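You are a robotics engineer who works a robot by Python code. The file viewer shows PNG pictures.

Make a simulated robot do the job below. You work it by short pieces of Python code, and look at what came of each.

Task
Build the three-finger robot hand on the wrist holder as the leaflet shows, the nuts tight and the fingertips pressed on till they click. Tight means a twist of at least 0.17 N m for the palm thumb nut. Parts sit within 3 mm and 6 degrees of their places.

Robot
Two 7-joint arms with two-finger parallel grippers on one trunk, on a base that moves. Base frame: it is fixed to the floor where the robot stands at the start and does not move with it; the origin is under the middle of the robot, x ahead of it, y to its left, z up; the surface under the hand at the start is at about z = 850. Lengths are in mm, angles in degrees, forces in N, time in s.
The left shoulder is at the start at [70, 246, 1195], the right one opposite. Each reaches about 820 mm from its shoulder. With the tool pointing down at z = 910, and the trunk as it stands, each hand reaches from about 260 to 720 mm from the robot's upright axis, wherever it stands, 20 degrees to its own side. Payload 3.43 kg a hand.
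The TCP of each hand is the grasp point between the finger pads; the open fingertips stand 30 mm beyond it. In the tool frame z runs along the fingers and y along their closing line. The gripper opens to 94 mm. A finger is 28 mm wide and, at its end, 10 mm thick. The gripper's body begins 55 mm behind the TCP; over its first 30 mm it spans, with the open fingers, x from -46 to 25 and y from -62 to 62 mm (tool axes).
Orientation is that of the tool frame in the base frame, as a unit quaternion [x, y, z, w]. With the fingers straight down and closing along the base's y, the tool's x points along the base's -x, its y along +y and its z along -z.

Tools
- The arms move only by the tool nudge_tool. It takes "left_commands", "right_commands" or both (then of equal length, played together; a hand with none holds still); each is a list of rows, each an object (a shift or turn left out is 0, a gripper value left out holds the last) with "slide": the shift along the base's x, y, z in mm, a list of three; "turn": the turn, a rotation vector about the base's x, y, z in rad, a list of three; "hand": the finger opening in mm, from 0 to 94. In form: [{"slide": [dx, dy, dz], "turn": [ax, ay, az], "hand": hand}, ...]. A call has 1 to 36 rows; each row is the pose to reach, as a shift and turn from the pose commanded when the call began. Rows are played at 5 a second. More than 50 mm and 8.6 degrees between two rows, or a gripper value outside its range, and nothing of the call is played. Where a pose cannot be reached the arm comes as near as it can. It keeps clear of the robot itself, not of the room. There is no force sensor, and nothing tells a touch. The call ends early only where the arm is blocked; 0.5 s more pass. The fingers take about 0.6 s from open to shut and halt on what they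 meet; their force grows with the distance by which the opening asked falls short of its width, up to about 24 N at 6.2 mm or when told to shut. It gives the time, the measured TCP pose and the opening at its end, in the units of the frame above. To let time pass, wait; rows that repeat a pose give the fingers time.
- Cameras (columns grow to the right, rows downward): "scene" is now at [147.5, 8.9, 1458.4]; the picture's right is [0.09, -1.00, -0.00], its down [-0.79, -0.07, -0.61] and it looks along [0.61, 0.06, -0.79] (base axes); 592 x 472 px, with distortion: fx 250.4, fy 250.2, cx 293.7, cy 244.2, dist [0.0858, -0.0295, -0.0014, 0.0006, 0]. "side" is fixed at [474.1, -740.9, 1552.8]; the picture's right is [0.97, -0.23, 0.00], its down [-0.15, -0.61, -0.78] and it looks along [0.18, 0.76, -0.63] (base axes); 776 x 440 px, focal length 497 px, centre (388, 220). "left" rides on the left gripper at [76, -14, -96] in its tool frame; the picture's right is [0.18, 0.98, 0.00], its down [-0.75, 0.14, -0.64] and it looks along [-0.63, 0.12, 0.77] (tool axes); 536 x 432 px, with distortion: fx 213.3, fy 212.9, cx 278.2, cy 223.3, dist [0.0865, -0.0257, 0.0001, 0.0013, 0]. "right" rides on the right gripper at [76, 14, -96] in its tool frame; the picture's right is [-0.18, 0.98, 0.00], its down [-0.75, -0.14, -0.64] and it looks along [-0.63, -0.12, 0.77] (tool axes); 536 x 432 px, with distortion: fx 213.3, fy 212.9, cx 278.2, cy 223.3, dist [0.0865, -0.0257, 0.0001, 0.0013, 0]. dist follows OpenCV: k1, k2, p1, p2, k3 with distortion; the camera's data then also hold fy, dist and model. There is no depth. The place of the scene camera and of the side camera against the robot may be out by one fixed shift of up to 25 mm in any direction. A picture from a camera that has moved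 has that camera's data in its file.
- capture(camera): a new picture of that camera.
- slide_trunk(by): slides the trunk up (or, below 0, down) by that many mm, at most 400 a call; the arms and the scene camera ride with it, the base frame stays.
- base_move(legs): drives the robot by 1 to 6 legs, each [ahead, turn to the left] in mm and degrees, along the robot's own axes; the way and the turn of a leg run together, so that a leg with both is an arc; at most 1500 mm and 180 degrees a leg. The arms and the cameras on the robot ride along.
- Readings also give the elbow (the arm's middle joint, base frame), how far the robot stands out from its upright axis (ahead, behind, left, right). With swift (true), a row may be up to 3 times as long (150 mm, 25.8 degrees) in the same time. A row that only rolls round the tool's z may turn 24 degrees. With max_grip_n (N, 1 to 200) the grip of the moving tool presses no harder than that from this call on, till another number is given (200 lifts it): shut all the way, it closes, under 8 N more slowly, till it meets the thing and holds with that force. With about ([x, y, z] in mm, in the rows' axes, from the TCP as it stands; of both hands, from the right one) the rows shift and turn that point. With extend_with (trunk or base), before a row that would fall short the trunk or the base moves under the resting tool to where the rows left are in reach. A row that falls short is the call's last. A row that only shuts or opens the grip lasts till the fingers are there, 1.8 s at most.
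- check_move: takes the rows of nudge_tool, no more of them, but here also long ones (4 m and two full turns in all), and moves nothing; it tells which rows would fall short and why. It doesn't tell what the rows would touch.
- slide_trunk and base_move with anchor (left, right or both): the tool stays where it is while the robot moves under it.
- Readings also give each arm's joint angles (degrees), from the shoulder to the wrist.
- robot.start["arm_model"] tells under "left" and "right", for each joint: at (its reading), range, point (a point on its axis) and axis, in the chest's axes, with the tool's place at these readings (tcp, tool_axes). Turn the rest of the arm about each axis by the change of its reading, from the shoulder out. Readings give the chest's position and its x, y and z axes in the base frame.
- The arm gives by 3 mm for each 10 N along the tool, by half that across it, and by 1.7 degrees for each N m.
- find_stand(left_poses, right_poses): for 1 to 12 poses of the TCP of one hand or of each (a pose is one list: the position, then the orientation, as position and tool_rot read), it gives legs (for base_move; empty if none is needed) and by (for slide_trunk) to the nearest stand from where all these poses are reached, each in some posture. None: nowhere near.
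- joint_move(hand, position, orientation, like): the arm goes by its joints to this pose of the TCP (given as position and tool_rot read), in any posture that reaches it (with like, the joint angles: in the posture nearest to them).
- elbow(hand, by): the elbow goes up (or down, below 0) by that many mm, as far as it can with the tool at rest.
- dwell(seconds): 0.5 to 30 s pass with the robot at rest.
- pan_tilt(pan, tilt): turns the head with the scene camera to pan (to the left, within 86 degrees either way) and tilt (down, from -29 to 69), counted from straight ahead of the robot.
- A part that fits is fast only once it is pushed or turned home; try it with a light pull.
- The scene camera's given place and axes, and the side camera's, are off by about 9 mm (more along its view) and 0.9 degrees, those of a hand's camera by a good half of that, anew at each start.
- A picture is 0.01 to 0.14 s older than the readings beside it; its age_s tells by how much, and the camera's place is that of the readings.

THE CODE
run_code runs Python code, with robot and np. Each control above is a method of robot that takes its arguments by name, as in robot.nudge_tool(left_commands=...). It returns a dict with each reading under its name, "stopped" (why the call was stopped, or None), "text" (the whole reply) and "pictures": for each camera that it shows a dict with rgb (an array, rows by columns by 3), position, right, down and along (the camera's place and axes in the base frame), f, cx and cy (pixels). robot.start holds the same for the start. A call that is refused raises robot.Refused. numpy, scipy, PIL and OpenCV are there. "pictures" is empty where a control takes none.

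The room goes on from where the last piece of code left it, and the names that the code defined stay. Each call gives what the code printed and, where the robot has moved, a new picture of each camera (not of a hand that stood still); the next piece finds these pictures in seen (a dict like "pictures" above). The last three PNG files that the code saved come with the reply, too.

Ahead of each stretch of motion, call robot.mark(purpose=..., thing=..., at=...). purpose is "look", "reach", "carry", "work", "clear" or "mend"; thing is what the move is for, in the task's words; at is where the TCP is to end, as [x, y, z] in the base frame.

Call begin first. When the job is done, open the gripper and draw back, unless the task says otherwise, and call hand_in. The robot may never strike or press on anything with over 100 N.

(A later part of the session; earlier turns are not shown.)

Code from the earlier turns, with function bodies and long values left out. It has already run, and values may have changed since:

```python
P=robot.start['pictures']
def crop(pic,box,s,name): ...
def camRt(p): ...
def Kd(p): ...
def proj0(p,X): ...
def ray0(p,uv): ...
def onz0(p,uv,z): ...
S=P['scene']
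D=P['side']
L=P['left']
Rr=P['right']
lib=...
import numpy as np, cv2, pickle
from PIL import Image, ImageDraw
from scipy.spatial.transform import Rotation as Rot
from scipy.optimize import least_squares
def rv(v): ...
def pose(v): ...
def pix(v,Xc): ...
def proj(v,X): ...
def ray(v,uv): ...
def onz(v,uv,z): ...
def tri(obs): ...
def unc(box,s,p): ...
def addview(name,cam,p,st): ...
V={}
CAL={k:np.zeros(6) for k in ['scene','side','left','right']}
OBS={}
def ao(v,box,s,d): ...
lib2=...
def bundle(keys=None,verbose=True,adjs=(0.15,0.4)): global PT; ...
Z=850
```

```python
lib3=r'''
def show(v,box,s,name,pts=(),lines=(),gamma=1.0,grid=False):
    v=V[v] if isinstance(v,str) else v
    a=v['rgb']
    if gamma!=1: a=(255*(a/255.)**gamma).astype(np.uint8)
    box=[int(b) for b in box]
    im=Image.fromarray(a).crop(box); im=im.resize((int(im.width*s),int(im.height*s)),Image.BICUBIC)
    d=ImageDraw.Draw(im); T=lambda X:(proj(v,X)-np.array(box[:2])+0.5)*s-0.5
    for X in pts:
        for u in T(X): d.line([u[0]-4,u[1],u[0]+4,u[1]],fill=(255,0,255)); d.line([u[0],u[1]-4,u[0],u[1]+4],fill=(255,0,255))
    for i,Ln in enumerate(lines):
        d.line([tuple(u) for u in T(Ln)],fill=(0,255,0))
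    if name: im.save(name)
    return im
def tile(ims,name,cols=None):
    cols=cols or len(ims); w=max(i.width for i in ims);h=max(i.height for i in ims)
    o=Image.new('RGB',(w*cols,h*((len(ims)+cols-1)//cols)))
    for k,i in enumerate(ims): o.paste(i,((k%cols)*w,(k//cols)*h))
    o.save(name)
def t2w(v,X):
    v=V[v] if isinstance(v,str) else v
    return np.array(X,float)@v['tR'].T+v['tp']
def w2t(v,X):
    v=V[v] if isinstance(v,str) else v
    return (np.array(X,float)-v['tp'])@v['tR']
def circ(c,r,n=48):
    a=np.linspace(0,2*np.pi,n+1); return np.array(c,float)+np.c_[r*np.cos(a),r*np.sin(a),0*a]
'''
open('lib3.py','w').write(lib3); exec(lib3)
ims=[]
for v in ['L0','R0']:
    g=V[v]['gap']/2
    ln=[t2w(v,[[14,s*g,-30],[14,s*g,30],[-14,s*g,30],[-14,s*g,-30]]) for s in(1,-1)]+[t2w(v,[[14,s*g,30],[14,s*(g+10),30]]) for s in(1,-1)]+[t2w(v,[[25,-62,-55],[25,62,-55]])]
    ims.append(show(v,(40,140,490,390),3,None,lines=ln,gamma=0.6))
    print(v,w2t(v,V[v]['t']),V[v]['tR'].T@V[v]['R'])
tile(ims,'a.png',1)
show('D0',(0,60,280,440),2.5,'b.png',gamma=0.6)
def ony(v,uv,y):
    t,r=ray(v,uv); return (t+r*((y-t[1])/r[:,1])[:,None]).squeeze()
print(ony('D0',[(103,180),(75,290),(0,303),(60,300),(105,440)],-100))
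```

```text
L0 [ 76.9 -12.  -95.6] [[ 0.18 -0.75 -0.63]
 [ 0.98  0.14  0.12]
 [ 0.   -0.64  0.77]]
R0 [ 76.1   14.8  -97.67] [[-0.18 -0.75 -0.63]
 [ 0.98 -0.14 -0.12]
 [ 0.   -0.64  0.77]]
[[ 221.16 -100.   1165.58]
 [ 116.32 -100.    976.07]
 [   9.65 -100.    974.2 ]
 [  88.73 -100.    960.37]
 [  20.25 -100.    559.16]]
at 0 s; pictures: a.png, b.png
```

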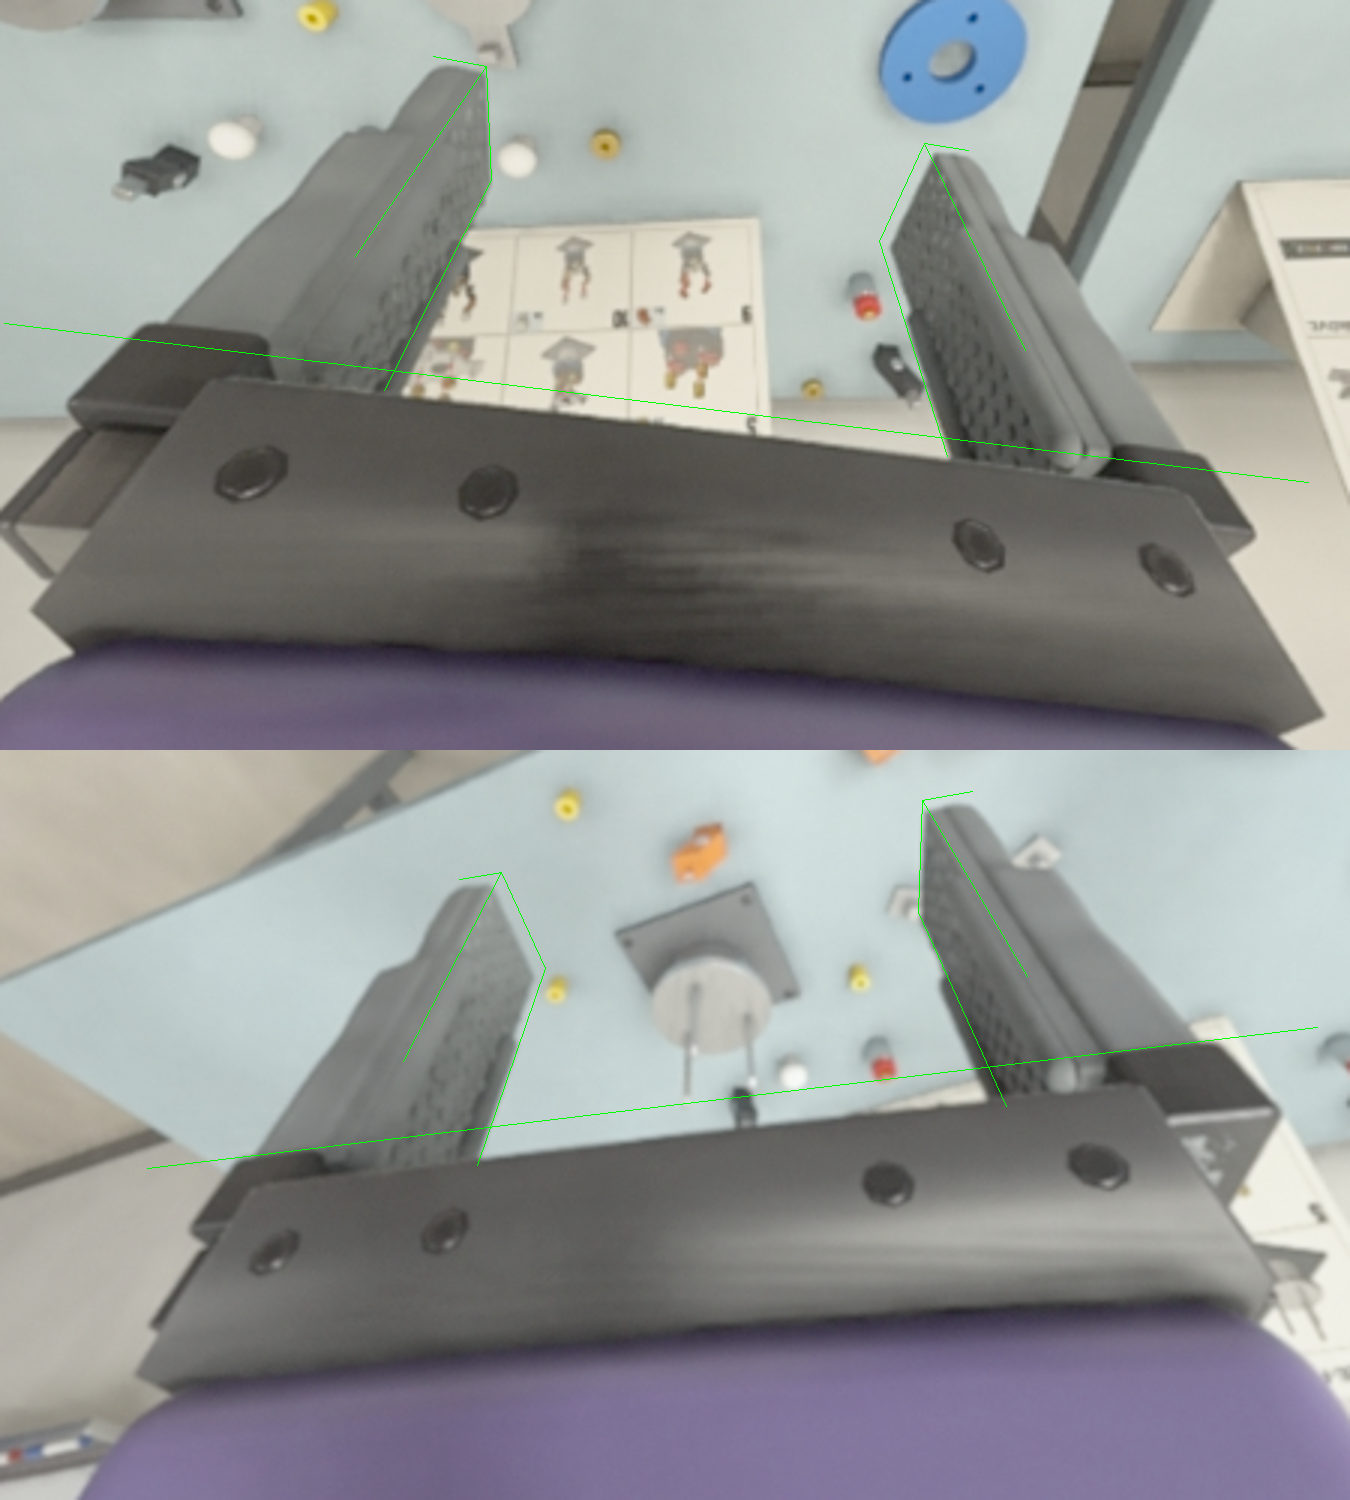

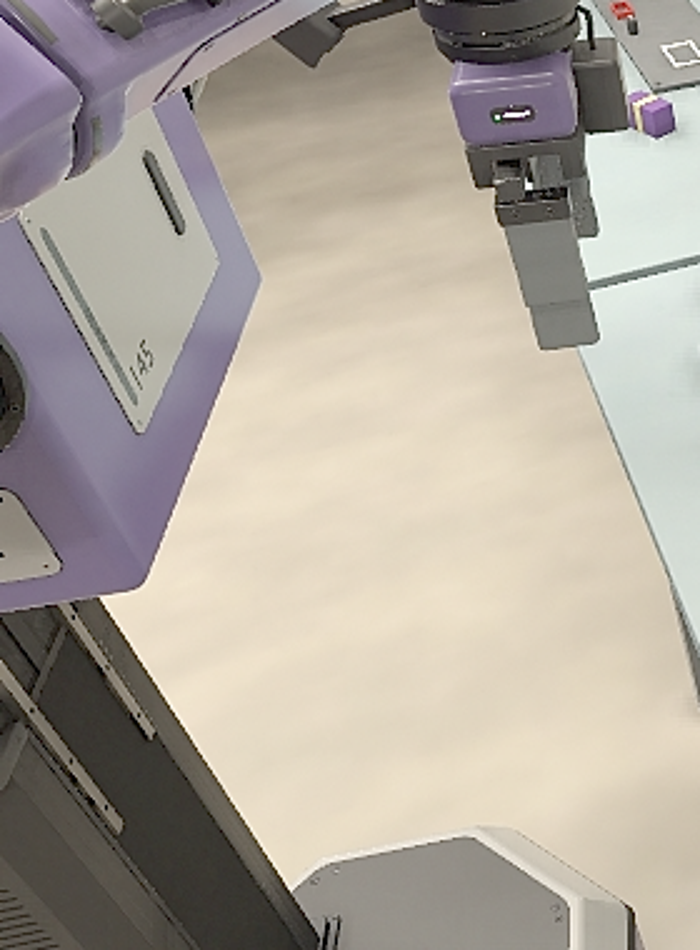

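```python
for w in (100,130,160,190):
    print(w,ony('D0',unc((0,60),2.5,(261,278)),w),ony('D0',unc((0,60),2.5,(143,587)),-w))
print('column',[ony('D0',[unc((0,60),2.5,(100,600)),unc((0,60),2.5,(318,945))],y).round() for y in(-60,0,60)])
lib4=r'''
AM=robot.start['arm_model']
def Rz(a): return rv([0,0,np.radians(a)])
R_DOWN=np.diag([-1.,1,-1])
def toolR(yaw,tilt=0,side=0):
    """yaw about base z; tilt>0: fingers point away from the camera side (ahead at yaw 0)"""
    return Rz(yaw)@rv([0,-np.radians(tilt),0])@rv([np.radians(side),0,0])@R_DOWN
def fk(h,q,full=False):
    m=AM[h]; R=np.eye(3); t=np.zeros(3); pts=[]; ax=[]
    for i in range(7):
        a=np.array(m['axis'][i]); a=a/np.linalg.norm(a); p=np.array(m['point'][i])
        pts.append(R@p+t); ax.append(R@a)
        Ri=rv(a*np.radians(q[i]-m['at'][i])); t=t+R@(p-Ri@p); R=R@Ri
    X=R@np.array(m['tcp'])+t; Rt=R@np.array(m['tool_axes']).T
    return (X,Rt,np.array(pts),np.array(ax)) if full else (X,Rt)
def ik(h,X,R,q0,base,cz=1195.6,wq=0.02):
    B=Rz(base[2]); Xc=B.T@(np.array(X,float)-[base[0],base[1],cz]); Rc=B.T@R
    rg=np.array(AM[h]['range']); q0=np.clip(np.array(q0,float),rg[:,0]+2.01,rg[:,1]-2.01)
    def f(q):
        x,r=fk(h,q); return np.r_[x-Xc,300*Rot.from_matrix(r@Rc.T).as_rotvec(),wq*(q-q0)]
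    s=least_squares(f,q0,bounds=(rg[:,0]+2,rg[:,1]-2),max_nfev=60)
    pts=fk(h,s.x,True)[2]@B.T+[base[0],base[1],cz]
    return s.x,np.linalg.norm(s.fun[:6]),pts
'''
open('lib4.py','w').write(lib4); exec(lib4)
qL=robot.start['left_joint angles'];qR=robot.start['right_joint angles']
TL=dict(ring=(643,348,882),block=(491,214,885),m1=(877,440,905),m2=(862,357,905),nR=(1004,351,882),root2=(963,423,900),root1=(464,340,900),nM=(755,112,882),nF=(459,102,882),w1=(761,409,890),hold=(659,-211,960),holdH=(659,-211,1180))
TR=dict(block=(491,214,885),m3=(791,-65,905),palm=(640,15,882),s1=(693,-82,885),s2=(656,-356,885),s3=(490,-288,885),root3=(845,-215,900),o1=(472,4,900),nM=(755,112,882),nF=(459,102,882),w2=(773,48,890),w3=(797,-154,890),hold=(659,-211,960),holdH=(659,-211,1180))
for base in [(130,0,-20),(215,0,-15),(215,0,-30),(240,20,-35)]:
    print(base)
    for h,T,q in(('left',TL,qL),('right',TR,qR)):
        print(' ',h,{k:(lambda r:(round(r[1]),int(r[0][3]),int(r[0][6])))(ik(h,X,toolR(0),q,base)) for k,X in T.items()})
```

```text
100 [ 151.24  100.   1067.32] [  89.04 -100.    972.81]
130 [ 139.84  130.   1050.52] [ 106.87 -130.    999.24]
160 [ 128.45  160.   1033.71] [ 124.7  -160.   1025.66]
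190 [ 117.05  190.   1016.91] [ 142.53 -190.   1052.09]
column [array([[ 37., -60., 932.],
       [ 34., -60., 489.]]), array([[ -1.,   0., 879.],
       [ -4.,   0., 397.]]), array([[-39.,  60., 826.],
       [-43.,  60., 305.]])]
(130, 0, -20)
  left {'ring': (0, 109, 10), 'block': (17, 141, 8), 'm1': (19, 10, 6), 'm2': (0, 38, 11), 'nR': (104, 10, 12), 'root2': (83, 10, 7), 'root1': (11, 141, -7), 'nM': (0, 85, 33), 'nF': (18, 141, 27), 'w1': (0, 74, 8), 'hold': (0, 61, 69), 'holdH': (0, 49, 81)}
  right {'block': (88, 77, -134), 'm3': (82, 29, -169), 'palm': (7, 45, -162), 's1': (9, 37, -169), 's2': (35, 73, -169), 's3': (0, 112, -149), 'root3': (119, 34, -169), 'o1': (0, 97, -119), 'nM': (134, 45, -156), 'nF': (0, 81, -123), 'w2': (111, 38, -164), 'w3': (82, 34, -169), 'hold': (3, 68, -169), 'holdH': (51, 74, -169)}
(215, 0, -15)
  left {'ring': (0, 124, 8), 'block': (66, 141, 0), 'm1': (0, 53, 5), 'm2': (0, 70, 14), 'nR': (47, 10, 13), 'root2': (26, 10, 8), 'root1': (56, 141, -30), 'nM': (0, 101, 33), 'nF': (51, 141, 138), 'w1': (0, 93, 9), 'hold': (0, 74, 83), 'holdH': (0, 64, 83)}
  right {'block': (54, 84, -131), 'm3': (2, 38, -169), 'palm': (0, 80, -131), 's1': (0, 79, -144), 's2': (0, 95, -167), 's3': (0, 134, -139), 'root3': (46, 49, -169), 'o1': (0, 117, -100), 'nM': (59, 47, -153), 'nF': (0, 99, -97), 'w2': (30, 39, -162), 'w3': (8, 50, -169), 'hold': (0, 100, -152), 'holdH': (6, 93, -169)}
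(215, 0, -30)
  left {'ring': (0, 129, -3), 'block': (97, 141, -20), 'm1': (0, 66, 1), 'm2': (0, 83, 8), 'nR': (13, 11, 10), 'root2': (0, 21, 3), 'root1': (51, 141, 34), 'nM': (0, 115, 27), 'nF': (96, 141, 29), 'w1': (0, 100, -7), 'hold': (0, 93, 65), 'holdH': (0, 85, 79)}
  right {'block': (101, 90, -151), 'm3': (61, 43, -169), 'palm': (8, 64, -157), 's1': (0, 56, -160), 's2': (20, 81, -169), 's3': (0, 121, -146), 'root3': (90, 40, -169), 'o1': (0, 106, -112), 'nM': (133, 61, -152), 'nF': (5, 92, -157), 'w2': (105, 55, -159), 'w3': (53, 40, -169), 'hold': (0, 82, -163), 'holdH': (35, 82, -169)}
(240, 20, -35)
  left {'ring': (0, 136, -33), 'block': (119, 141, -29), 'm1': (0, 79, -6), 'm2': (0, 94, 2), 'nR': (0, 42, 9), 'root2': (0, 52, 5), 'root1': (62, 141, 16), 'nM': (0, 124, 26), 'nF': (105, 141, 21), 'w1': (0, 109, -14), 'hold': (0, 98, 66), 'holdH': (0, 90, 82)}
  right {'block': (88, 93, -167), 'm3': (59, 48, -169), 'palm': (5, 69, -159), 's1': (0, 61, -160), 's2': (29, 82, -169), 's3': (0, 120, -150), 'root3': (91, 43, -169), 'o1': (0, 111, -112), 'nM': (131, 66, -154), 'nF': (0, 96, -146), 'w2': (103, 59, -160), 'w3': (52, 44, -169), 'hold': (0, 83, -165), 'holdH': (42, 85, -169)}
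at 0 s; pictures: none, as the robot has not moved
```

```python
lib5=r'''
ST=dict(robot.start); LOG=[]
def upd(r):
    for k,v in r.items():
        if k not in('pictures','text'): ST[k]=v
    if r.get('stopped'): print('STOPPED',r['stopped'])
    return r
def cur(h):
    return np.array(ST[h+'_position'],float),Rot.from_quat(ST[h+'_tool_rot']).as_matrix()
def ang(R,near=0):
    a=Rot.from_matrix(R@R_DOWN.T).as_euler('ZYX',degrees=True); y=a[0]+360*np.round((near-a[0])/360); return np.array([y,-a[1],a[2]])
YAW={'left':0.,'right':0.}
def state(h):
    p,R=cur(h); a=ang(R,YAW[h]); YAW[h]=a[0]; return np.r_[p,a]
def rep(h): print(h,state(h),'gap',ST[h+'_finger_gap'],'q',np.round(ST[h+'_joint angles']),'cz',ST['chest position'][2],'t',ST['time_s'])
def snap(name,cam):
    r=upd(robot.capture(camera=cam)); return addview(name,cam,r['pictures'][cam],ST)
def W(x,y,z,yaw=None,tilt=0,side=0,hand=None,r=30,v=42): return dict(p=[x,y,z],a=[yaw,tilt,side],hand=hand,r=r,v=v)
def plan(h,wps,n=None,h0=None,acc=14):
    s0=state(h); g=HAND[h] if h0 is None else h0; Q=[np.r_[s0,g]]
    for w in wps:
        a=list(w['a']); 
        if a[0] is None: a[0]=Q[-1][3]
        Q.append(np.r_[w['p'],a,Q[-1][6] if w['hand'] is None else w['hand']])
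    Q=np.array(Q); Ls=np.maximum(np.linalg.norm(np.diff(Q[:,:3],axis=0),axis=1),1e-6)
    pts=[];vs=[];last=Q[0]
    for i in range(1,len(Q)):
        v=wps[i-1]['v']
        if i<len(Q)-1:
            r=min(wps[i-1]['r'],Ls[i-1]*(1 if i==1 else .5),Ls[i]*(1 if i==len(Q)-2 else .5))
            A=Q[i]+(Q[i-1]-Q[i])*r/Ls[i-1]; B=Q[i]+(Q[i+1]-Q[i])*r/Ls[i]
            for t in np.linspace(0,1,150,endpoint=False): pts.append(last+(A-last)*t); vs.append(v)
            for t in np.linspace(0,1,60,endpoint=False): pts.append((1-t)**2*A+2*t*(1-t)*Q[i]+t*t*B); vs.append(v+(wps[i]['v']-v)*t)
            last=B
        else:
            for t in np.linspace(0,1,150): pts.append(last+(Q[i]-last)*t); vs.append(v)
    pts=np.array(pts); vs=np.array(vs,float); d=np.diff(pts,axis=0)
    ds=np.maximum(np.maximum(np.linalg.norm(d[:,:3],axis=1),np.linalg.norm(d[:,3:6],axis=1)*42/7.6),1e-7)
    vs[0]=vs[-1]=min(2,vs[-1])
    for i in range(1,len(vs)): vs[i]=min(vs[i],np.sqrt(vs[i-1]**2+2*acc*ds[i-1]))
    for i in range(len(vs)-2,-1,-1): vs[i]=min(vs[i],np.sqrt(vs[i+1]**2+2*acc*ds[i]))
    T=np.r_[0,np.cumsum(ds/((vs[1:]+vs[:-1])/2))]; m=max(int(np.ceil(T[-1])),1)
    if n: m=max(m,n)
    tt=np.linspace(0,T[-1],m+1)[1:]
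    return np.array([np.interp(tt,T,pts[:,k]) for k in range(7)]).T
def torows(h,path,p0=None,R0=None):
    if p0 is None: p0,R0=cur(h)
    rows=[];prev=np.zeros(3)
    for q in path:
        w=Rot.from_matrix(toolR(*q[3:6])@R0.T).as_rotvec(); a=np.linalg.norm(w)
        if a>1e-6:
            alt=w*(1-2*np.pi/a)
            if np.linalg.norm(alt-prev)<np.linalg.norm(w-prev): w=alt
        prev=w
        rows.append(dict(slide=[round(float(x),3) for x in q[:3]-p0],turn=[round(float(x),5) for x in w],hand=round(float(np.clip(q[6],0,94)),2)))
    return rows
HAND={'left':94.,'right':94.}
def go(left=None,right=None,check=False,**kw):
    H={h:w for h,w in(('left',left),('right',right)) if w}
    paths={h:plan(h,w) for h,w in H.items()}; n=max(len(p) for p in paths.values())
    paths={h:plan(h,w,n) for h,w in H.items()}
    if check:
        k=np.unique(np.linspace(0,n-1,min(n,36)).round().astype(int))
        r=robot.check_move(**{h+'_commands':torows(h,p[k]) for h,p in paths.items()}); print(n,'rows;',r['text'][:900]); return r
    ref={h:cur(h) for h in H}
    for i in range(0,n,36):
        r=upd(robot.nudge_tool(**{h+'_commands':torows(h,p[i:i+36],*ref[h]) for h,p in paths.items()},**kw))
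        for h,p in paths.items():
            e=p[i:i+36][-1]; ref[h]=(e[:3],toolR(*e[3:6])); YAW[h]=e[3]; HAND[h]=e[6]
        if r.get('stopped'): break
    for h in H: rep(h)
    return r
def mark(p,thing,at): robot.mark(purpose=p,thing=thing,at=[round(float(a),1) for a in at[:3]])
'''
open('lib5.py','w').write(lib5); exec(lib5)
mark('reach','blue ring',[643,348,884])
r=upd(robot.base_move(legs=[[170,-15]])); print(r['text'])
for n,c in [('S1','scene'),('D1','side'),('L1','left'),('R1','right')]: snap(n,c)
for v in ['L1','R1']: print(v,w2t(v,V[v]['t']),V[v]['tR'].T@V[v]['R'])
```

```text
time_s: 2.2
left_position: [752.4, -10.6, 1205.5]
left_tool_rot: [0.132, 0.991, 0.0, 0.001]
left_finger_gap: 93.7
left_joint angles: [149.0, 4.6, 19.9, 72.5, 14.6, -95.3, 46.5]
left_elbow: [467.4, 164.2, 1429.5]
right_position: [501.6, -278.0, 1219.4]
right_tool_rot: [0.132, 0.991, 0.0, 0.0]
right_finger_gap: 93.9
right_joint angles: [148.4, 45.0, 62.4, 112.6, 95.2, 112.5, -158.4]
right_elbow: [243.8, -491.3, 1377.7]
trunk travel left (down, up): [-775.0, 65.0]
robot x, y, heading: [165.2, -21.6, -15.1]
stands out: [622.0, 272.0, 324.0, 506.0]
chest position: [165.0, -21.9, 1195.3]
chest axes: [[0.9649, -0.2628, 0.0008], [0.2628, 0.9649, -0.0003], [-0.0007, 0.0005, 1.0]]
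head pan, tilt: [5.3, 52.5]
L1 [ 76.5  -14.04 -97.76] [[ 0.18 -0.75 -0.63]
 [ 0.98  0.14  0.12]
 [ 0.   -0.64  0.77]]
R1 [ 77.31  14.57 -97.1 ] [[-0.19 -0.75 -0.63]
 [ 0.98 -0.14 -0.12]
 [ 0.   -0.64  0.77]]
at 2 s; pictures: scene, right, left, side
```

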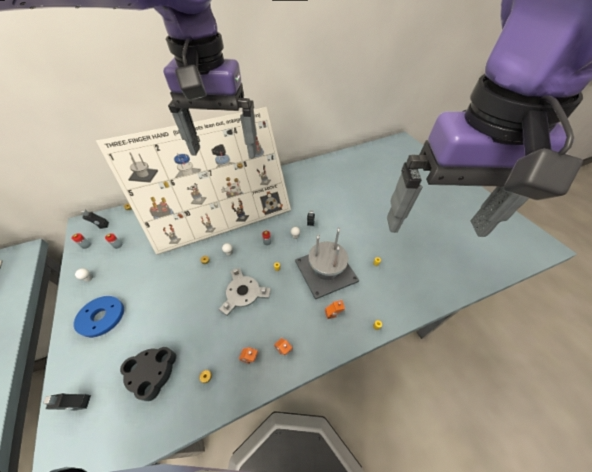

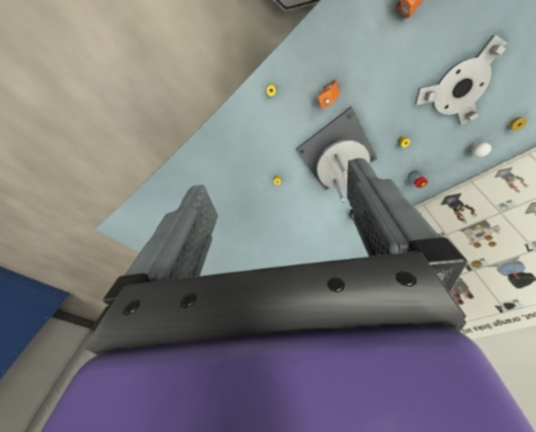

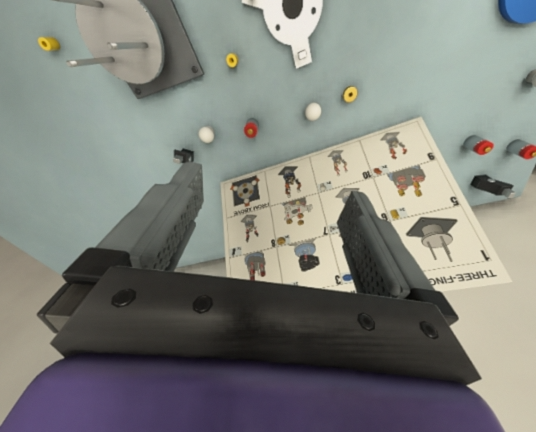

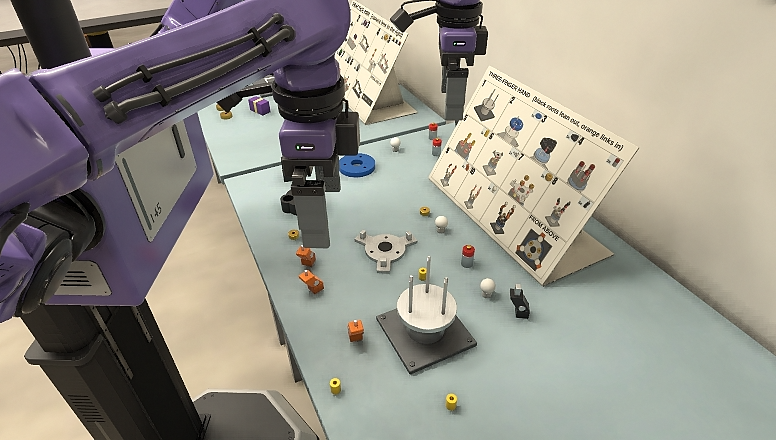

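```python
lib6=r'''
from scipy.ndimage import map_coordinates, gaussian_filter
def lin(v):
    v=V[v] if isinstance(v,str) else v
    return v['rgb'].astype(np.float32)
def samp(img,uv):
    uv=np.asarray(uv); sh=uv.shape[:-1]; c=[uv[...,1].ravel(),uv[...,0].ravel()]
    if img.ndim==2: return map_coordinates(img,c,order=1,mode='nearest').reshape(sh)
    return np.stack([map_coordinates(img[...,k],c,order=1,mode='nearest').reshape(sh) for k in range(3)],-1)
def blob(v,X,r,search=3.0,sign=-1,ring=1.6,normal=None):
    """centre (px) of a dark (sign -1) round spot of radius r mm lying flat at X"""
    img=lin(v).sum(2)/3; X=np.array(X,float); u0=proj(v,X)[0]
    if not(4<u0[0]<img.shape[1]-4 and 4<u0[1]<img.shape[0]-4): return None
    e=np.eye(3)[:2]
    J=np.array([proj(v,X+d)[0]-u0 for d in e]).T
    g=np.linspace(-ring,ring,25); G=np.stack(np.meshgrid(g,g),-1).reshape(-1,2); rr=np.linalg.norm(G,axis=1); G=G[rr<=ring]; rr=rr[rr<=ring]
    off=G*r@J.T; k=np.clip((1.15-rr)/0.5,0,1); k=(k-k.mean()); k/=k[k>0].sum()
    sc=lambda u:sign*(samp(img,u+off)*k).sum()
    best=u0
    for st,n in((0.5,int(search*2)),(0.1,5),(0.02,5)):
        C=best+st*np.stack(np.meshgrid(*[np.arange(-n,n+1)]*2),-1).reshape(-1,2)
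        s=sign*(samp(img,C[:,None,:]+off[None])*k).sum(1); best=C[s.argmax()]
    return best,s.max(),best-u0
HR=dict(b=3,k=3.2,p=3,pc=11,n=3,s=3,h=3.5)
def auto(v,names,search=3,minc=8,add=True):
    out={}
    for n in names:
        b=blob(v,PT[n],HR.get(n,HR.get(n[0],3)),search)
        if b is None: continue
        out[n]=(b[2].round(1).tolist(),int(b[1]))
        if b[1]>minc and add: OBS[(v,n)]=b[0]
    print(v,out)
def edgepts(v,C,w=3.0,thr=6,sign=0,ch=None):
    """for a 3D polyline C: the strongest edge along its normals in the picture -> px, strength"""
    U=proj(v,C); T=np.gradient(U,axis=0); N=np.c_[T[:,1],-T[:,0]]; N/=np.linalg.norm(N,axis=1)[:,None]+1e-12
    s=np.arange(-w-1,w+1.01,0.125); img=lin(v)
    if ch is not None: img=img@np.array(ch,np.float32)
    A=samp(img,U[:,None,:]+s[None,:,None]*N[:,None,:])
    from scipy.ndimage import gaussian_filter1d
    G=gaussian_filter1d(A,4,axis=1,order=1,mode='nearest')*8
    M=np.linalg.norm(G,axis=2) if G.ndim==3 else (np.abs(G) if sign==0 else sign*G)
    M=M[:,8:-8]; s=s[8:-8]; i=M.argmax(1); m=M.max(1)
    H,Wd=img.shape[:2]
    ok=(m>thr)&(i>0)&(i<len(s)-1)&(U[:,0]>3)&(U[:,0]<Wd-4)&(U[:,1]>3)&(U[:,1]<H-4)
    return U+s[i][:,None]*N,N,ok,m
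def arc(c,r,a0,a1,n=40):
    a=np.radians(np.linspace(a0,a1,n)); return np.array(c,float)+np.c_[r*np.cos(a),r*np.sin(a),0*a]
def fitcurves(fun,x0,ws=(3,1.5,1.0),thr=5,prior=None,ch=None):
    """fun(x) -> list of (view, polyline); fits x to picture edges"""
    x=np.array(x0,float)
    for w in ws:
        E=[edgepts(v,C,w,thr,ch=ch) for v,C in fun(x)]
        def f(y):
            r=[((proj(v,C)-e[0])*e[1]).sum(1)[e[2]] for (v,C),e in zip(fun(y),E)]
            if prior is not None: r.append((y-x0)*prior)
            return np.concatenate(r)
        s=least_squares(f,x,loss='cauchy',f_scale=0.35); x=s.x
    return x,float(np.median(np.abs(s.fun))),len(s.fun)
def facing(v,c):
    t=pose(V[v])[1]; return np.degrees(np.arctan2(t[1]-c[1],t[0]-c[0]))
'''
open('lib6.py','w').write(lib6); exec(lib6)
holes='b1 b2 b3 k1 k2 k3 p1 p2 p3 pc nM nF s1 s2 s3'.split()
for v in ['S0','D0','L0','R0']: auto(v,[n for n in holes if (v,n) in OBS],1.5)
auto('S1',holes,3); auto('L1','p2 p3 nM s1 s2'.split(),4); auto('R1','p1 p2 p3 pc nM s1 s2 s3'.split(),4)
s=bundle(adjs=(0.1,0.8))
for v in V: print(v,np.degrees(V[v].get('adj',np.zeros(6))[:3]),V[v].get('adj',np.zeros(6))[3:])
c=(PT['b1']+PT['b2']+PT['b3'])/3; print(c)
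for v in ['L0','S1','D0']:
    a=facing(v,c)
    print(v,fitcurves(lambda x:[(v,arc([x[0],x[1],c[2]],x[2],a+70,a+290))],[c[0],c[1],44]))
show('L1',(215,110,520,295),5,'a.png').rotate(180).save('a.png')
```

```text
S0 {'b1': ([-0.4, 0.2], 19), 'b2': ([-0.1, 0.0], 15), 'b3': ([-0.2, 0.2], 16), 'k1': ([-0.1, 0.1], 21), 'k2': ([-0.0, 0.3], 20), 'k3': ([0.1, -0.2], 19), 'p1': ([-0.0, -0.1], 24), 'p2': ([-0.0, 0.1], 26), 'p3': ([-0.0, 0.1], 20), 'pc': ([0.4, 1.1], 56), 'nM': ([-0.2, -0.3], 18), 'nF': ([-0.2, 0.1], 32), 's1': ([-0.2, 0.1], 17), 's2': ([0.3, -0.1], 23), 's3': ([0.4, 0.4], 29)}
D0 {'b1': ([-0.1, 0.2], 57), 'b2': ([0.1, 0.1], 53), 'b3': ([0.0, -0.2], 46), 'k1': ([0.2, 0.3], 46), 'k2': ([0.0, 0.5], 40), 'k3': ([0.0, 0.3], 39), 'p1': ([-0.3, 0.1], 130), 'p2': ([-0.2, 0.2], 120), 'p3': ([-0.1, 0.1], 95), 'pc': ([1.2, -2.0], 73), 'nM': ([-0.0, -0.0], 74), 'nF': ([0.1, -0.1], 90), 's1': ([-0.2, 0.2], 92), 's2': ([0.1, 0.0], 94), 's3': ([-0.2, -0.1], 121)}
L0 {'b1': ([0.1, -0.1], 45), 'b2': ([-0.0, 0.0], 40), 'b3': ([-0.2, -0.3], 36), 'k1': ([0.1, 0.2], 46), 'k2': ([-0.0, 0.3], 59), 'k3': ([0.0, 0.1], 50), 'p1': ([-0.1, 0.2], 51), 'p2': ([0.0, 0.2], 48), 'p3': ([0.1, 0.0], 46), 'pc': ([1.7, -2.1], 58), 'nM': ([-0.0, 0.2], 28), 's1': ([-0.2, 0.2], 43)}
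R0 {'b2': ([0.2, -0.1], 21), 'k1': ([-0.0, 0.0], 28), 'k2': ([-0.4, 0.0], 29), 'k3': ([-0.1, -0.1], 23), 'nF': ([0.1, 0.2], 52), 's1': ([0.1, 0.3], 18), 's2': ([-0.2, 0.5], 12), 's3': ([-0.0, 0.2], 28)}
S1 {'b1': ([-1.3, 1.0], 37), 'b2': ([-1.1, 0.6], 32), 'b3': ([-1.0, 0.8], 34), 'k1': ([-1.1, 1.1], 38), 'k2': ([-1.1, 1.2], 41), 'k3': ([-1.1, 1.1], 33), 'p1': ([-0.9, 0.6], 47), 'p2': ([-0.7, 0.6], 39), 'p3': ([-0.9, 0.6], 38), 'pc': ([-2.1, -0.5], 66), 'nM': ([-0.8, 0.4], 24), 'nF': ([-1.0, 1.1], 57), 's1': ([-0.6, 0.3], 30), 's2': ([-0.2, 0.3], 24), 's3': ([0.0, 1.3], 33)}
L1 {'p2': ([0.5, 0.8], 117), 'p3': ([0.5, 0.1], 116), 'nM': ([0.2, 0.7], 85), 's1': ([0.7, 0.3], 60), 's2': ([-0.2, 0.4], 56)}
R1 {'p1': ([0.6, -1.1], 77), 'p2': ([0.4, -1.1], 69), 'p3': ([0.4, -1.3], 58), 'pc': ([4.6, -3.5], 73), 'nM': ([0.2, -1.0], 36), 's1': ([0.5, -0.9], 39), 's2': ([0.0, -0.2], 21), 's3': ([-0.0, -1.7], 60)}
scene [0.17 0.31 0.96] [ 6.62  3.04 17.49] sd [0.23 0.23 0.22] [2.63 3.02 2.68]
side [ 0.53 -0.36  0.31] [-2.03  8.37  8.94] sd [0.25 0.23 0.21] [3.61 4.22 3.91]
left [ 0.46 -0.16 -0.24] [ 0.24 -0.24  0.79] sd [0.27 0.24 0.21] [2.84 2.77 2.7 ]
right [-0.3   0.21 -0.28] [ 0.78  3.07 -2.51] sd [0.23 0.23 0.22] [2.2  2.55 2.46]
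rms 0.30760796675983454 big {('L0', 'pc'): array([-0.3,  1.6]), ('S0', 'pc'): array([-1.5, -1.2]), ('D0', 'pc'): array([-2.8,  0. ]), ('S1', 'pc'): array([-0.1,  1.7])}
S0 [ 0.01 -0.   -0.02] [-0.23  0.13 -0.04]
D0 [0. 0. 0.] [0. 0. 0.]
L0 [-0.03 -0.01  0.  ] [ 0.28 -0.03  0.04]
R0 [-0.04  0.01  0.02] [-0.08  0.21  0.07]
S1 [-0.01 -0.   -0.  ] [ 0.22 -0.23 -0.04]
D1 [0. 0. 0.] [0. 0. 0.]
L1 [ 0.02  0.03 -0.  ] [-0.24  0.11 -0.08]
R1 [ 0.02 -0.03 -0.  ] [ 0.07 -0.21  0.12]
[641.69 347.08 864.54]
L0 (array([641.61, 346.75,  47.86]), 0.015134350092987461, 40)
S1 (array([641.34, 346.46,  47.94]), 0.062246826658593137, 40)
D0 (array([641.06, 346.81,  47.89]), 0.1259948244056563, 40)
at 2 s; pictures: a.png
```

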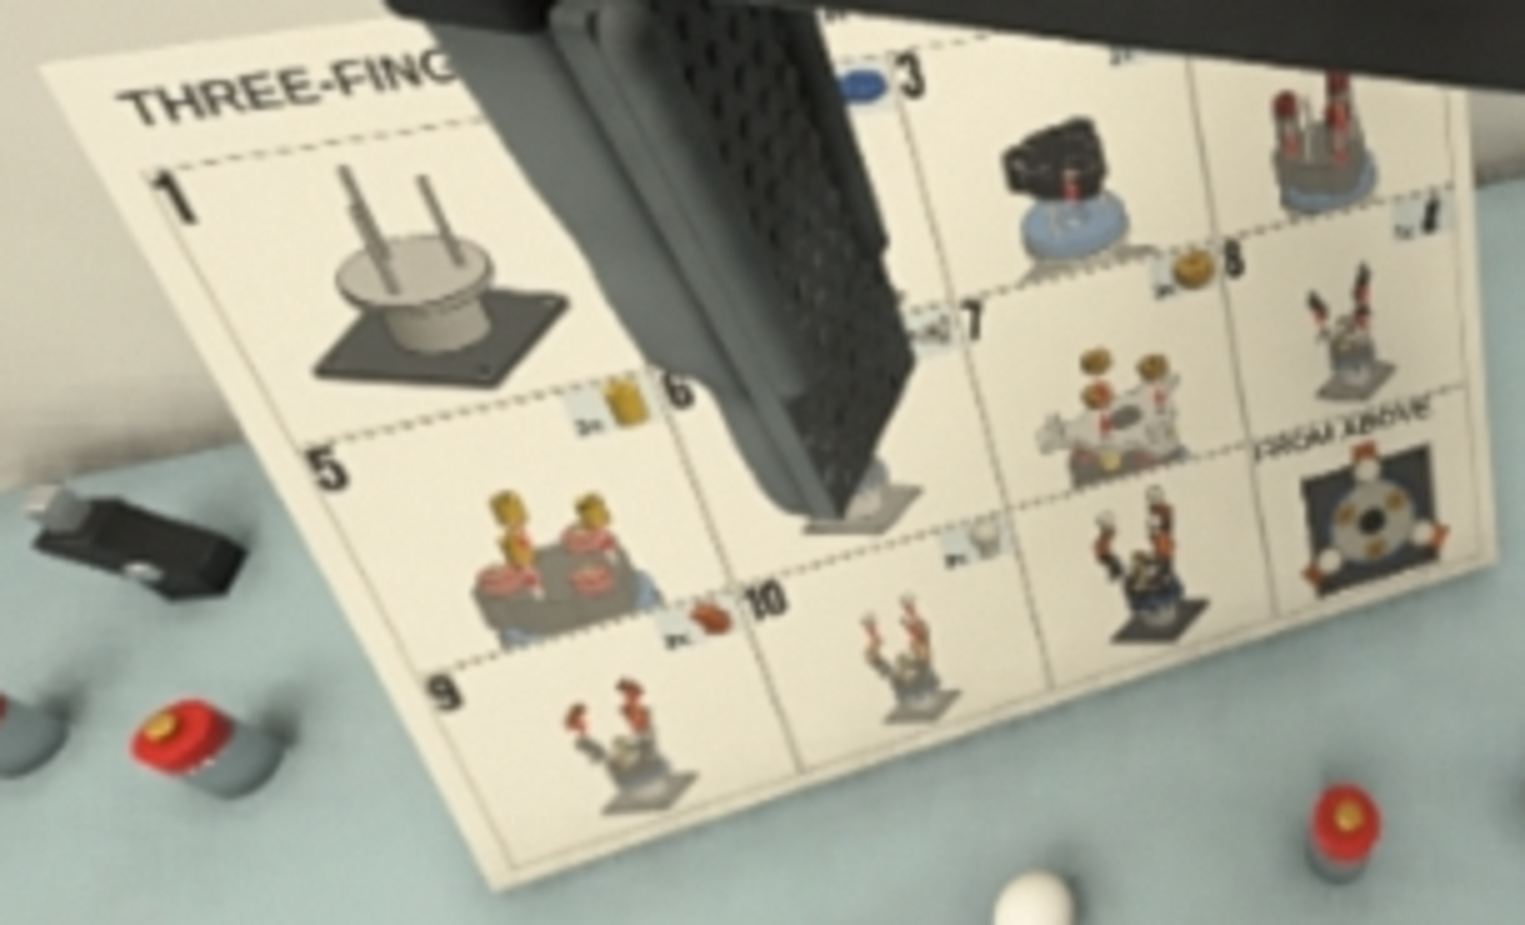

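```python
for k in [k for k in OBS if k[1]=='pc']: del OBS[k]
s=bundle(adjs=(0.1,0.8),verbose=False)
c=(PT['b1']+PT['b2']+PT['b3'])/3; print('ring',c,[np.linalg.norm(PT[k]-c).round(2) for k in('b1','b2','b3')])
for v in ['L0','S1','D0']:
    a=facing(v,c)
    print(v,fitcurves(lambda x:[(v,arc([x[0],x[1],c[2]],x[2],a+70,a+290))],[c[0],c[1],47]),fitcurves(lambda x:[(v,arc([c[0],c[1],c[2]],x[0],a-60,a+60))],[15],ws=(1.5,1)))
    print('   bottom z',fitcurves(lambda x:[(v,arc([c[0],c[1],x[0]],47.9,a-40,a+40))],[854],ws=(1.5,1),ch=[-1,0,1]))
ck=(PT['k1']+PT['k2']+PT['k3'])/3; print('block',ck,[np.linalg.norm(PT[k]-ck).round(2) for k in('k1','k2','k3')])
cp=(PT['p1']+PT['p2']+PT['p3'])/3; print('palm',cp,[np.linalg.norm(PT[k]-cp).round(2) for k in('p1','p2','p3')])
def pol(c,r,a,dz=0): return np.array(c,float)+[r*np.cos(np.radians(a)),r*np.sin(np.radians(a)),dz]
def blockc(v,x,c=ck):
    o=[]
    for i in range(3):
        a=x[2]+120*i; cc=[x[0],x[1],c[2]]
        o+=[(v,arc(cc,x[3],a-33,a+33,15)),(v,arc(pol(cc,x[4],a+60),x[5],a+60-50,a+60+50,12)),(v,arc(pol(cc,x[4],a+60),x[6],0,350,20))]
    return o
xb=fitcurves(lambda x:blockc('L0',x),[ck[0],ck[1],6.3,45,38,17,12.5],ws=(2,1.2,1)); print(xb)
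xp=fitcurves(lambda x:[('R1',arc([x[0],x[1],cp[2]],x[2],a-35,a+35,15)) for a in(-46,74,194)],[cp[0],cp[1],41],ws=(2,1)); print(xp)
tile([show('L0',(325,125,395,190),9,None,lines=[circ(c,47.9),circ(c,15)]),show('L0',(280,0,360,90),7,None,lines=[C for v,C in blockc('L0',xb[0])],gamma=0.7)],'a.png')
```

```text
ring [641.64 347.27 864.59] [np.float64(30.81), np.float64(31.03), np.float64(30.88)]
L0 (array([641.5 , 346.92,  47.83]), 0.0058491790371309835, 40) (array([15.82]), 0.06256703081942852, 40)
   bottom z (array([857.94]), 0.1191850785958759, 40)
S1 (array([641.42, 346.75,  47.97]), 0.10036446727673357, 40) (array([15.84]), 0.11243169723433614, 40)
   bottom z (array([854.28]), 0.11271443051087007, 40)
D0 (array([641.08, 347.06,  47.92]), 0.12406273334600376, 40) (array([14.85]), 0.17993560366196987, 22)
   bottom z (array([852.34]), 0.06250829357696845, 40)
block [490.89 213.1  880.78] [np.float64(30.96), np.float64(30.98), np.float64(30.93)]
palm [639.64  16.16 859.45] [np.float64(30.86), np.float64(31.01), np.float64(30.97)]
(array([490.97, 212.76,   6.38,  46.86,  38.04,  14.51,  14.29]), 0.31885831285590865, 78)
(array([639.6 ,  16.06,  41.87]), 0.10386680963004594, 45)
at 2 s; pictures: a.png
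```

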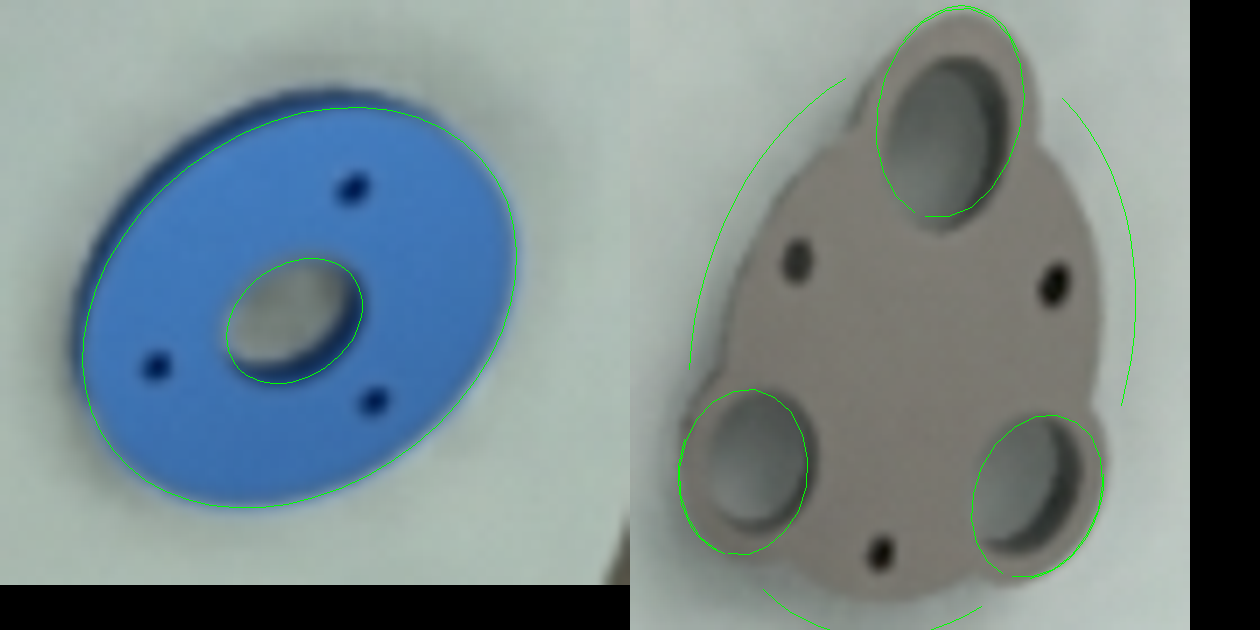

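```python
g=pol(c,27.9,-119.5); print(g)
mark('reach','blue ring',[g[0],g[1],885])
go(left=[W(660,270,1120,-27,hand=55,r=80),W(g[0],g[1],1000,-29.5,hand=46)])
snap('L2','left'); print(w2t('L2',V['L2']['t']))
auto('L2','b1 b2 b3 k1 k2 k3 nM p3'.split(),4,add=False)
show('L2',(0,0,536,330),2.5,'a.png',pts=[[PT[k] for k in 'b1 b2 b3 k1 k2 k3 nM p3'.split()]]);
```

```text
[627.9  322.99 864.59]
left [ 627.4   323.9  1001.6   -29.43   -0.36    0.02] gap 46.4 q [ 148.  113.   42.  123.  -52. -135.   53.] cz 1198.2 t 5.7
[ 75.72 -13.76 -95.73]
L2 {'b1': ([-0.8, 0.0], 51), 'b2': ([-0.3, 0.5], 40), 'b3': ([-0.1, 0.4], 47), 'k3': ([-0.7, 0.1], 57), 'nM': ([-4.6, -1.7], 10), 'p3': ([-0.1, -0.1], 44)}
at 6 s; pictures: scene, left, side, a.png
```

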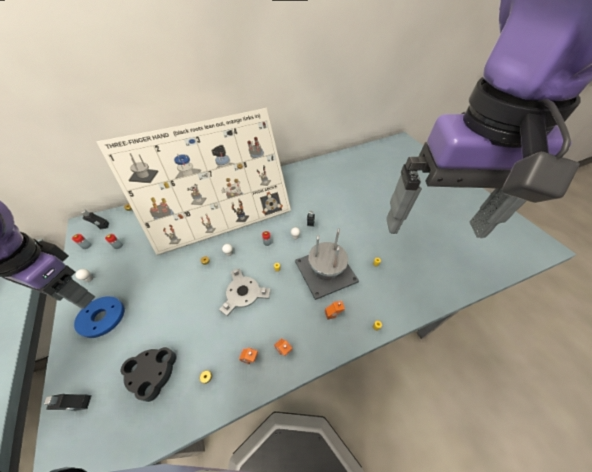

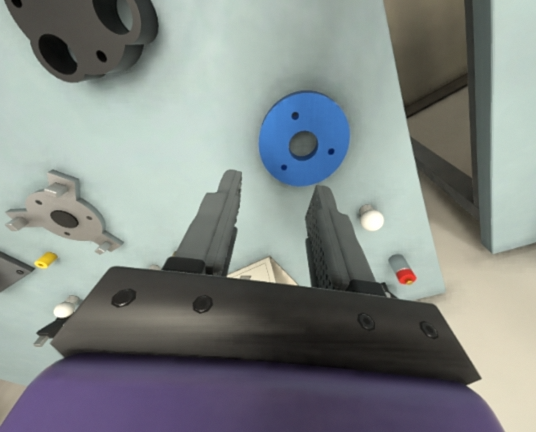

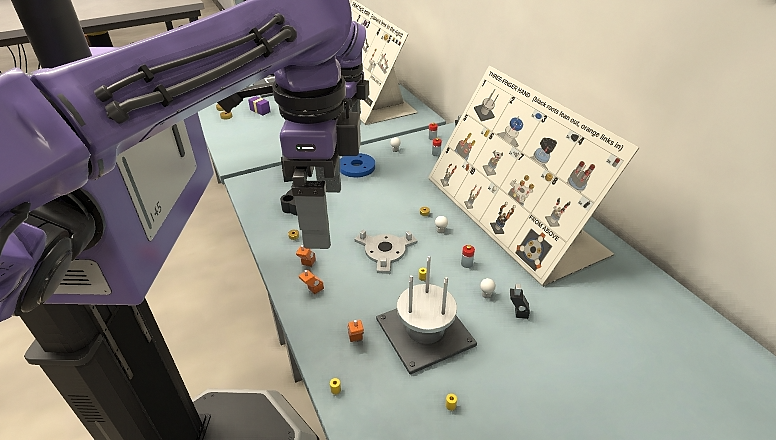

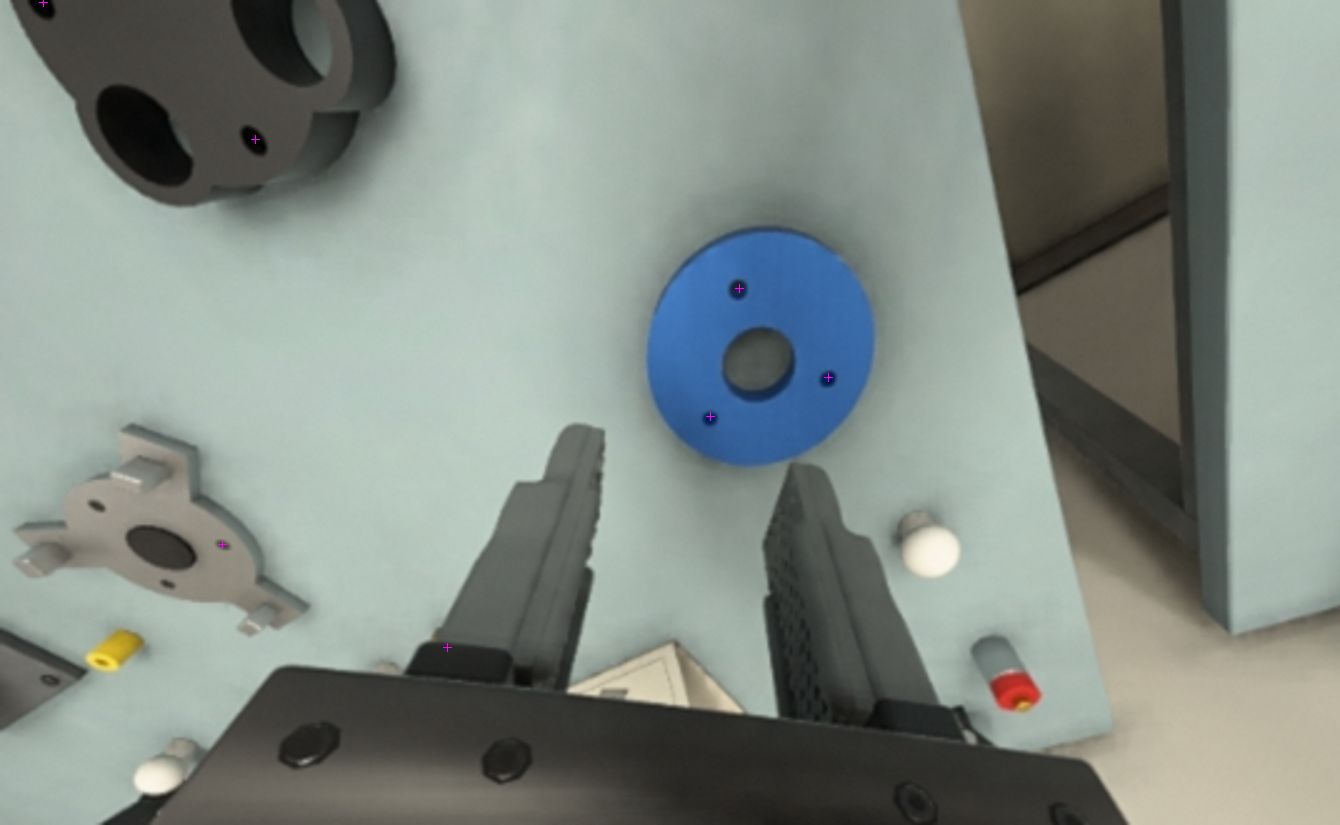

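```python
auto('L2','b1 b2 b3 k3 p3 p1 p2'.split(),3)
s=bundle(adjs=(0.1,0.8))
for v in V: print(v,np.degrees(V[v].get('adj',np.zeros(6))[:3]),V[v].get('adj',np.zeros(6))[3:])
def mount(h):
    sg=1 if h=='left' else -1; a=np.radians(10.62); b=np.radians(39.85)
    right=np.array([sg*np.sin(a),np.cos(a),0]); hor=np.array([-np.cos(a),sg*np.sin(a),0])
    along=hor*np.sin(b)+[0,0,np.cos(b)]; return np.array([right,np.cross(along,right),along]).T, np.array([76,-14.2*sg,-96.])
def toolview(v):
    """the same picture with the tool frame as its world"""
    w=dict(V[v]); w.pop('adj',None); w['R'],w['t']=mount(w['cam']); V[v+'t']=w; return v+'t'
for v in ['L0','L1','L2','R0','R1']:
    M,m=mount(V[v]['cam']); print(v,np.degrees(Rot.from_matrix(M.T@V[v]['tR'].T@V[v]['R']).as_rotvec()))
def fl(g,w=14): 
    return [np.array([[w,s*g/2,-20],[w,s*g/2,30],[-w,s*g/2,30],[-w,s*g/2,-20]]) for s in(1,-1)]+[np.array([[w,s*g/2,30],[w,s*(g/2+10),30],[w,s*(g/2+10),18]]) for s in(1,-1)]
a=toolview('L2');b=toolview('L1')
tile([show(a,(195,160,255,250),7,None,lines=fl(46.4),gamma=.6),show(a,(295,175,355,265),7,None,lines=fl(46.4),gamma=.6),show(b,(155,150,215,240),7,None,lines=fl(93.7),gamma=.6),show('L0t' if toolview('L0') else 0,(325,180,385,270),7,None,lines=fl(93.7),gamma=.6)],'a.png')
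```

```text
L2 {'b1': ([-0.8, 0.0], 51), 'b2': ([-0.3, 0.5], 40), 'b3': ([-0.1, 0.4], 47), 'k3': ([-0.7, 0.1], 57), 'p3': ([-0.1, -0.1], 44), 'p1': ([0.1, 0.0], 61), 'p2': ([0.2, -0.3], 45)}
scene [0.19 0.27 1.01] [ 6.98  3.2  17.22] sd [0.21 0.19 0.16] [2.33 2.99 2.57]
side [ 0.62 -0.36  0.31] [-1.97  9.64  8.8 ] sd [0.21 0.16 0.2 ] [3.2  3.8  3.18]
left [ 0.39 -0.18 -0.26] [ 0.73 -0.75  0.5 ] sd [0.2  0.18 0.15] [2.05 2.3  2.52]
right [-0.26  0.25 -0.24] [ 0.45  3.26 -2.68] sd [0.21 0.2  0.16] [2.   2.52 2.36]
rms 0.16007307114648542 big {}
S0 [ 0.02  0.   -0.02] [-0.22  0.1  -0.07]
D0 [0. 0. 0.] [0. 0. 0.]
L0 [-0.02 -0.01 -0.01] [ 0.28 -0.07 -0.02]
R0 [-0.03  0.    0.02] [-0.08  0.19  0.  ]
S1 [-0.01 -0.    0.  ] [ 0.21 -0.2  -0.01]
D1 [0. 0. 0.] [0. 0. 0.]
L1 [0.03 0.03 0.01] [-0.3   0.13 -0.01]
R1 [ 0.03 -0.03 -0.  ] [ 0.07 -0.19  0.2 ]
L2 [-0.02 -0.    0.01] [ 0.04  0.04 -0.02]
L0 [-0.04 -0.02 -0.01]
L1 [-0.03 -0.1   0.05]
L2 [-0.27 -0.03 -0.03]
R0 [ 0.02 -0.05 -0.01]
R1 [-0.09 -0.06  0.07]
at 6 s; pictures: a.png
```

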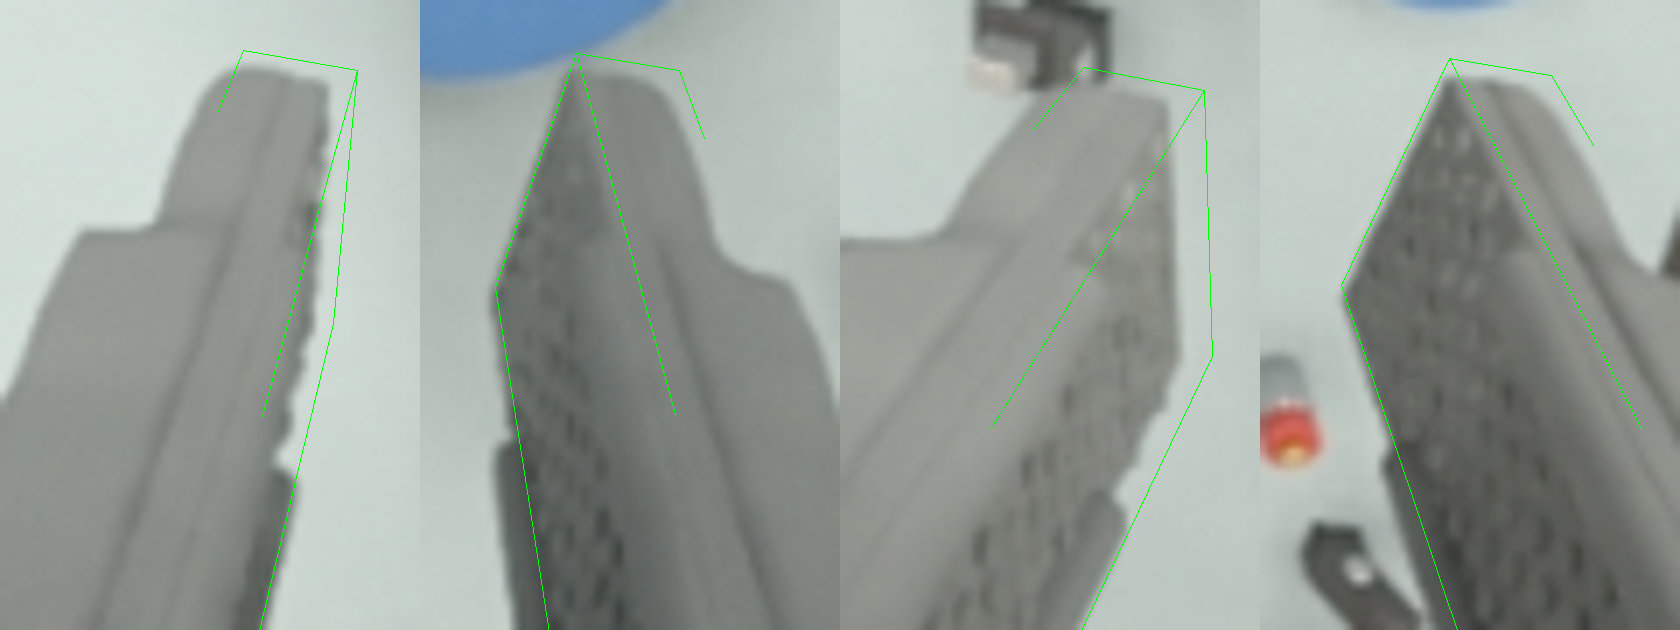

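```python
FOBS=[('left',46.4,1,-1,unc((195,160),7,(328,84))),('left',46.4,1,1,unc((295,175),7,(150,72))),('left',46.4,-1,1,unc((295,175),7,(72,297))),
('left',93.7,1,-1,unc((155,150),7,(326,101))),('left',93.7,-1,-1,unc((155,150),7,(341,357))),('left',93.7,1,1,unc((325,180),7,(187,76))),('left',93.7,-1,1,unc((325,180),7,(83,297)))]
toolview('R0');toolview('R1')
tile([show('R1t',(170,175,230,265),7,None,lines=fl(93.9),gamma=.6),show('R0t',(330,145,390,235),7,None,lines=fl(93.9),gamma=.6),show('R1t',(330,145,390,235),7,None,lines=fl(93.9),gamma=.6)],'a.png')
c0=CAL['left'].copy()
def f(x):
    CAL['left']=np.r_[c0[:3],x[:3]]
    return np.concatenate([proj('L2t',[sx*x[3],sy*(g+x[4])/2,30])[0]-u for h,g,sx,sy,u in FOBS])
s=least_squares(f,[0,0,0,14,0]); print(s.x,s.fun, mount('left')[0]@s.x[:3]); CAL['left']=c0
```

```text
[ 2.2  -2.2   3.68 13.29  1.17] [-0.08  0.01 -0.04 -0.28  0.02 -0.15  0.14  0.24 -0.19  0.43  0.09  0.    0.04 -0.31] [-0.25  2.29  4.24]
at 6 s; pictures: a.png
```

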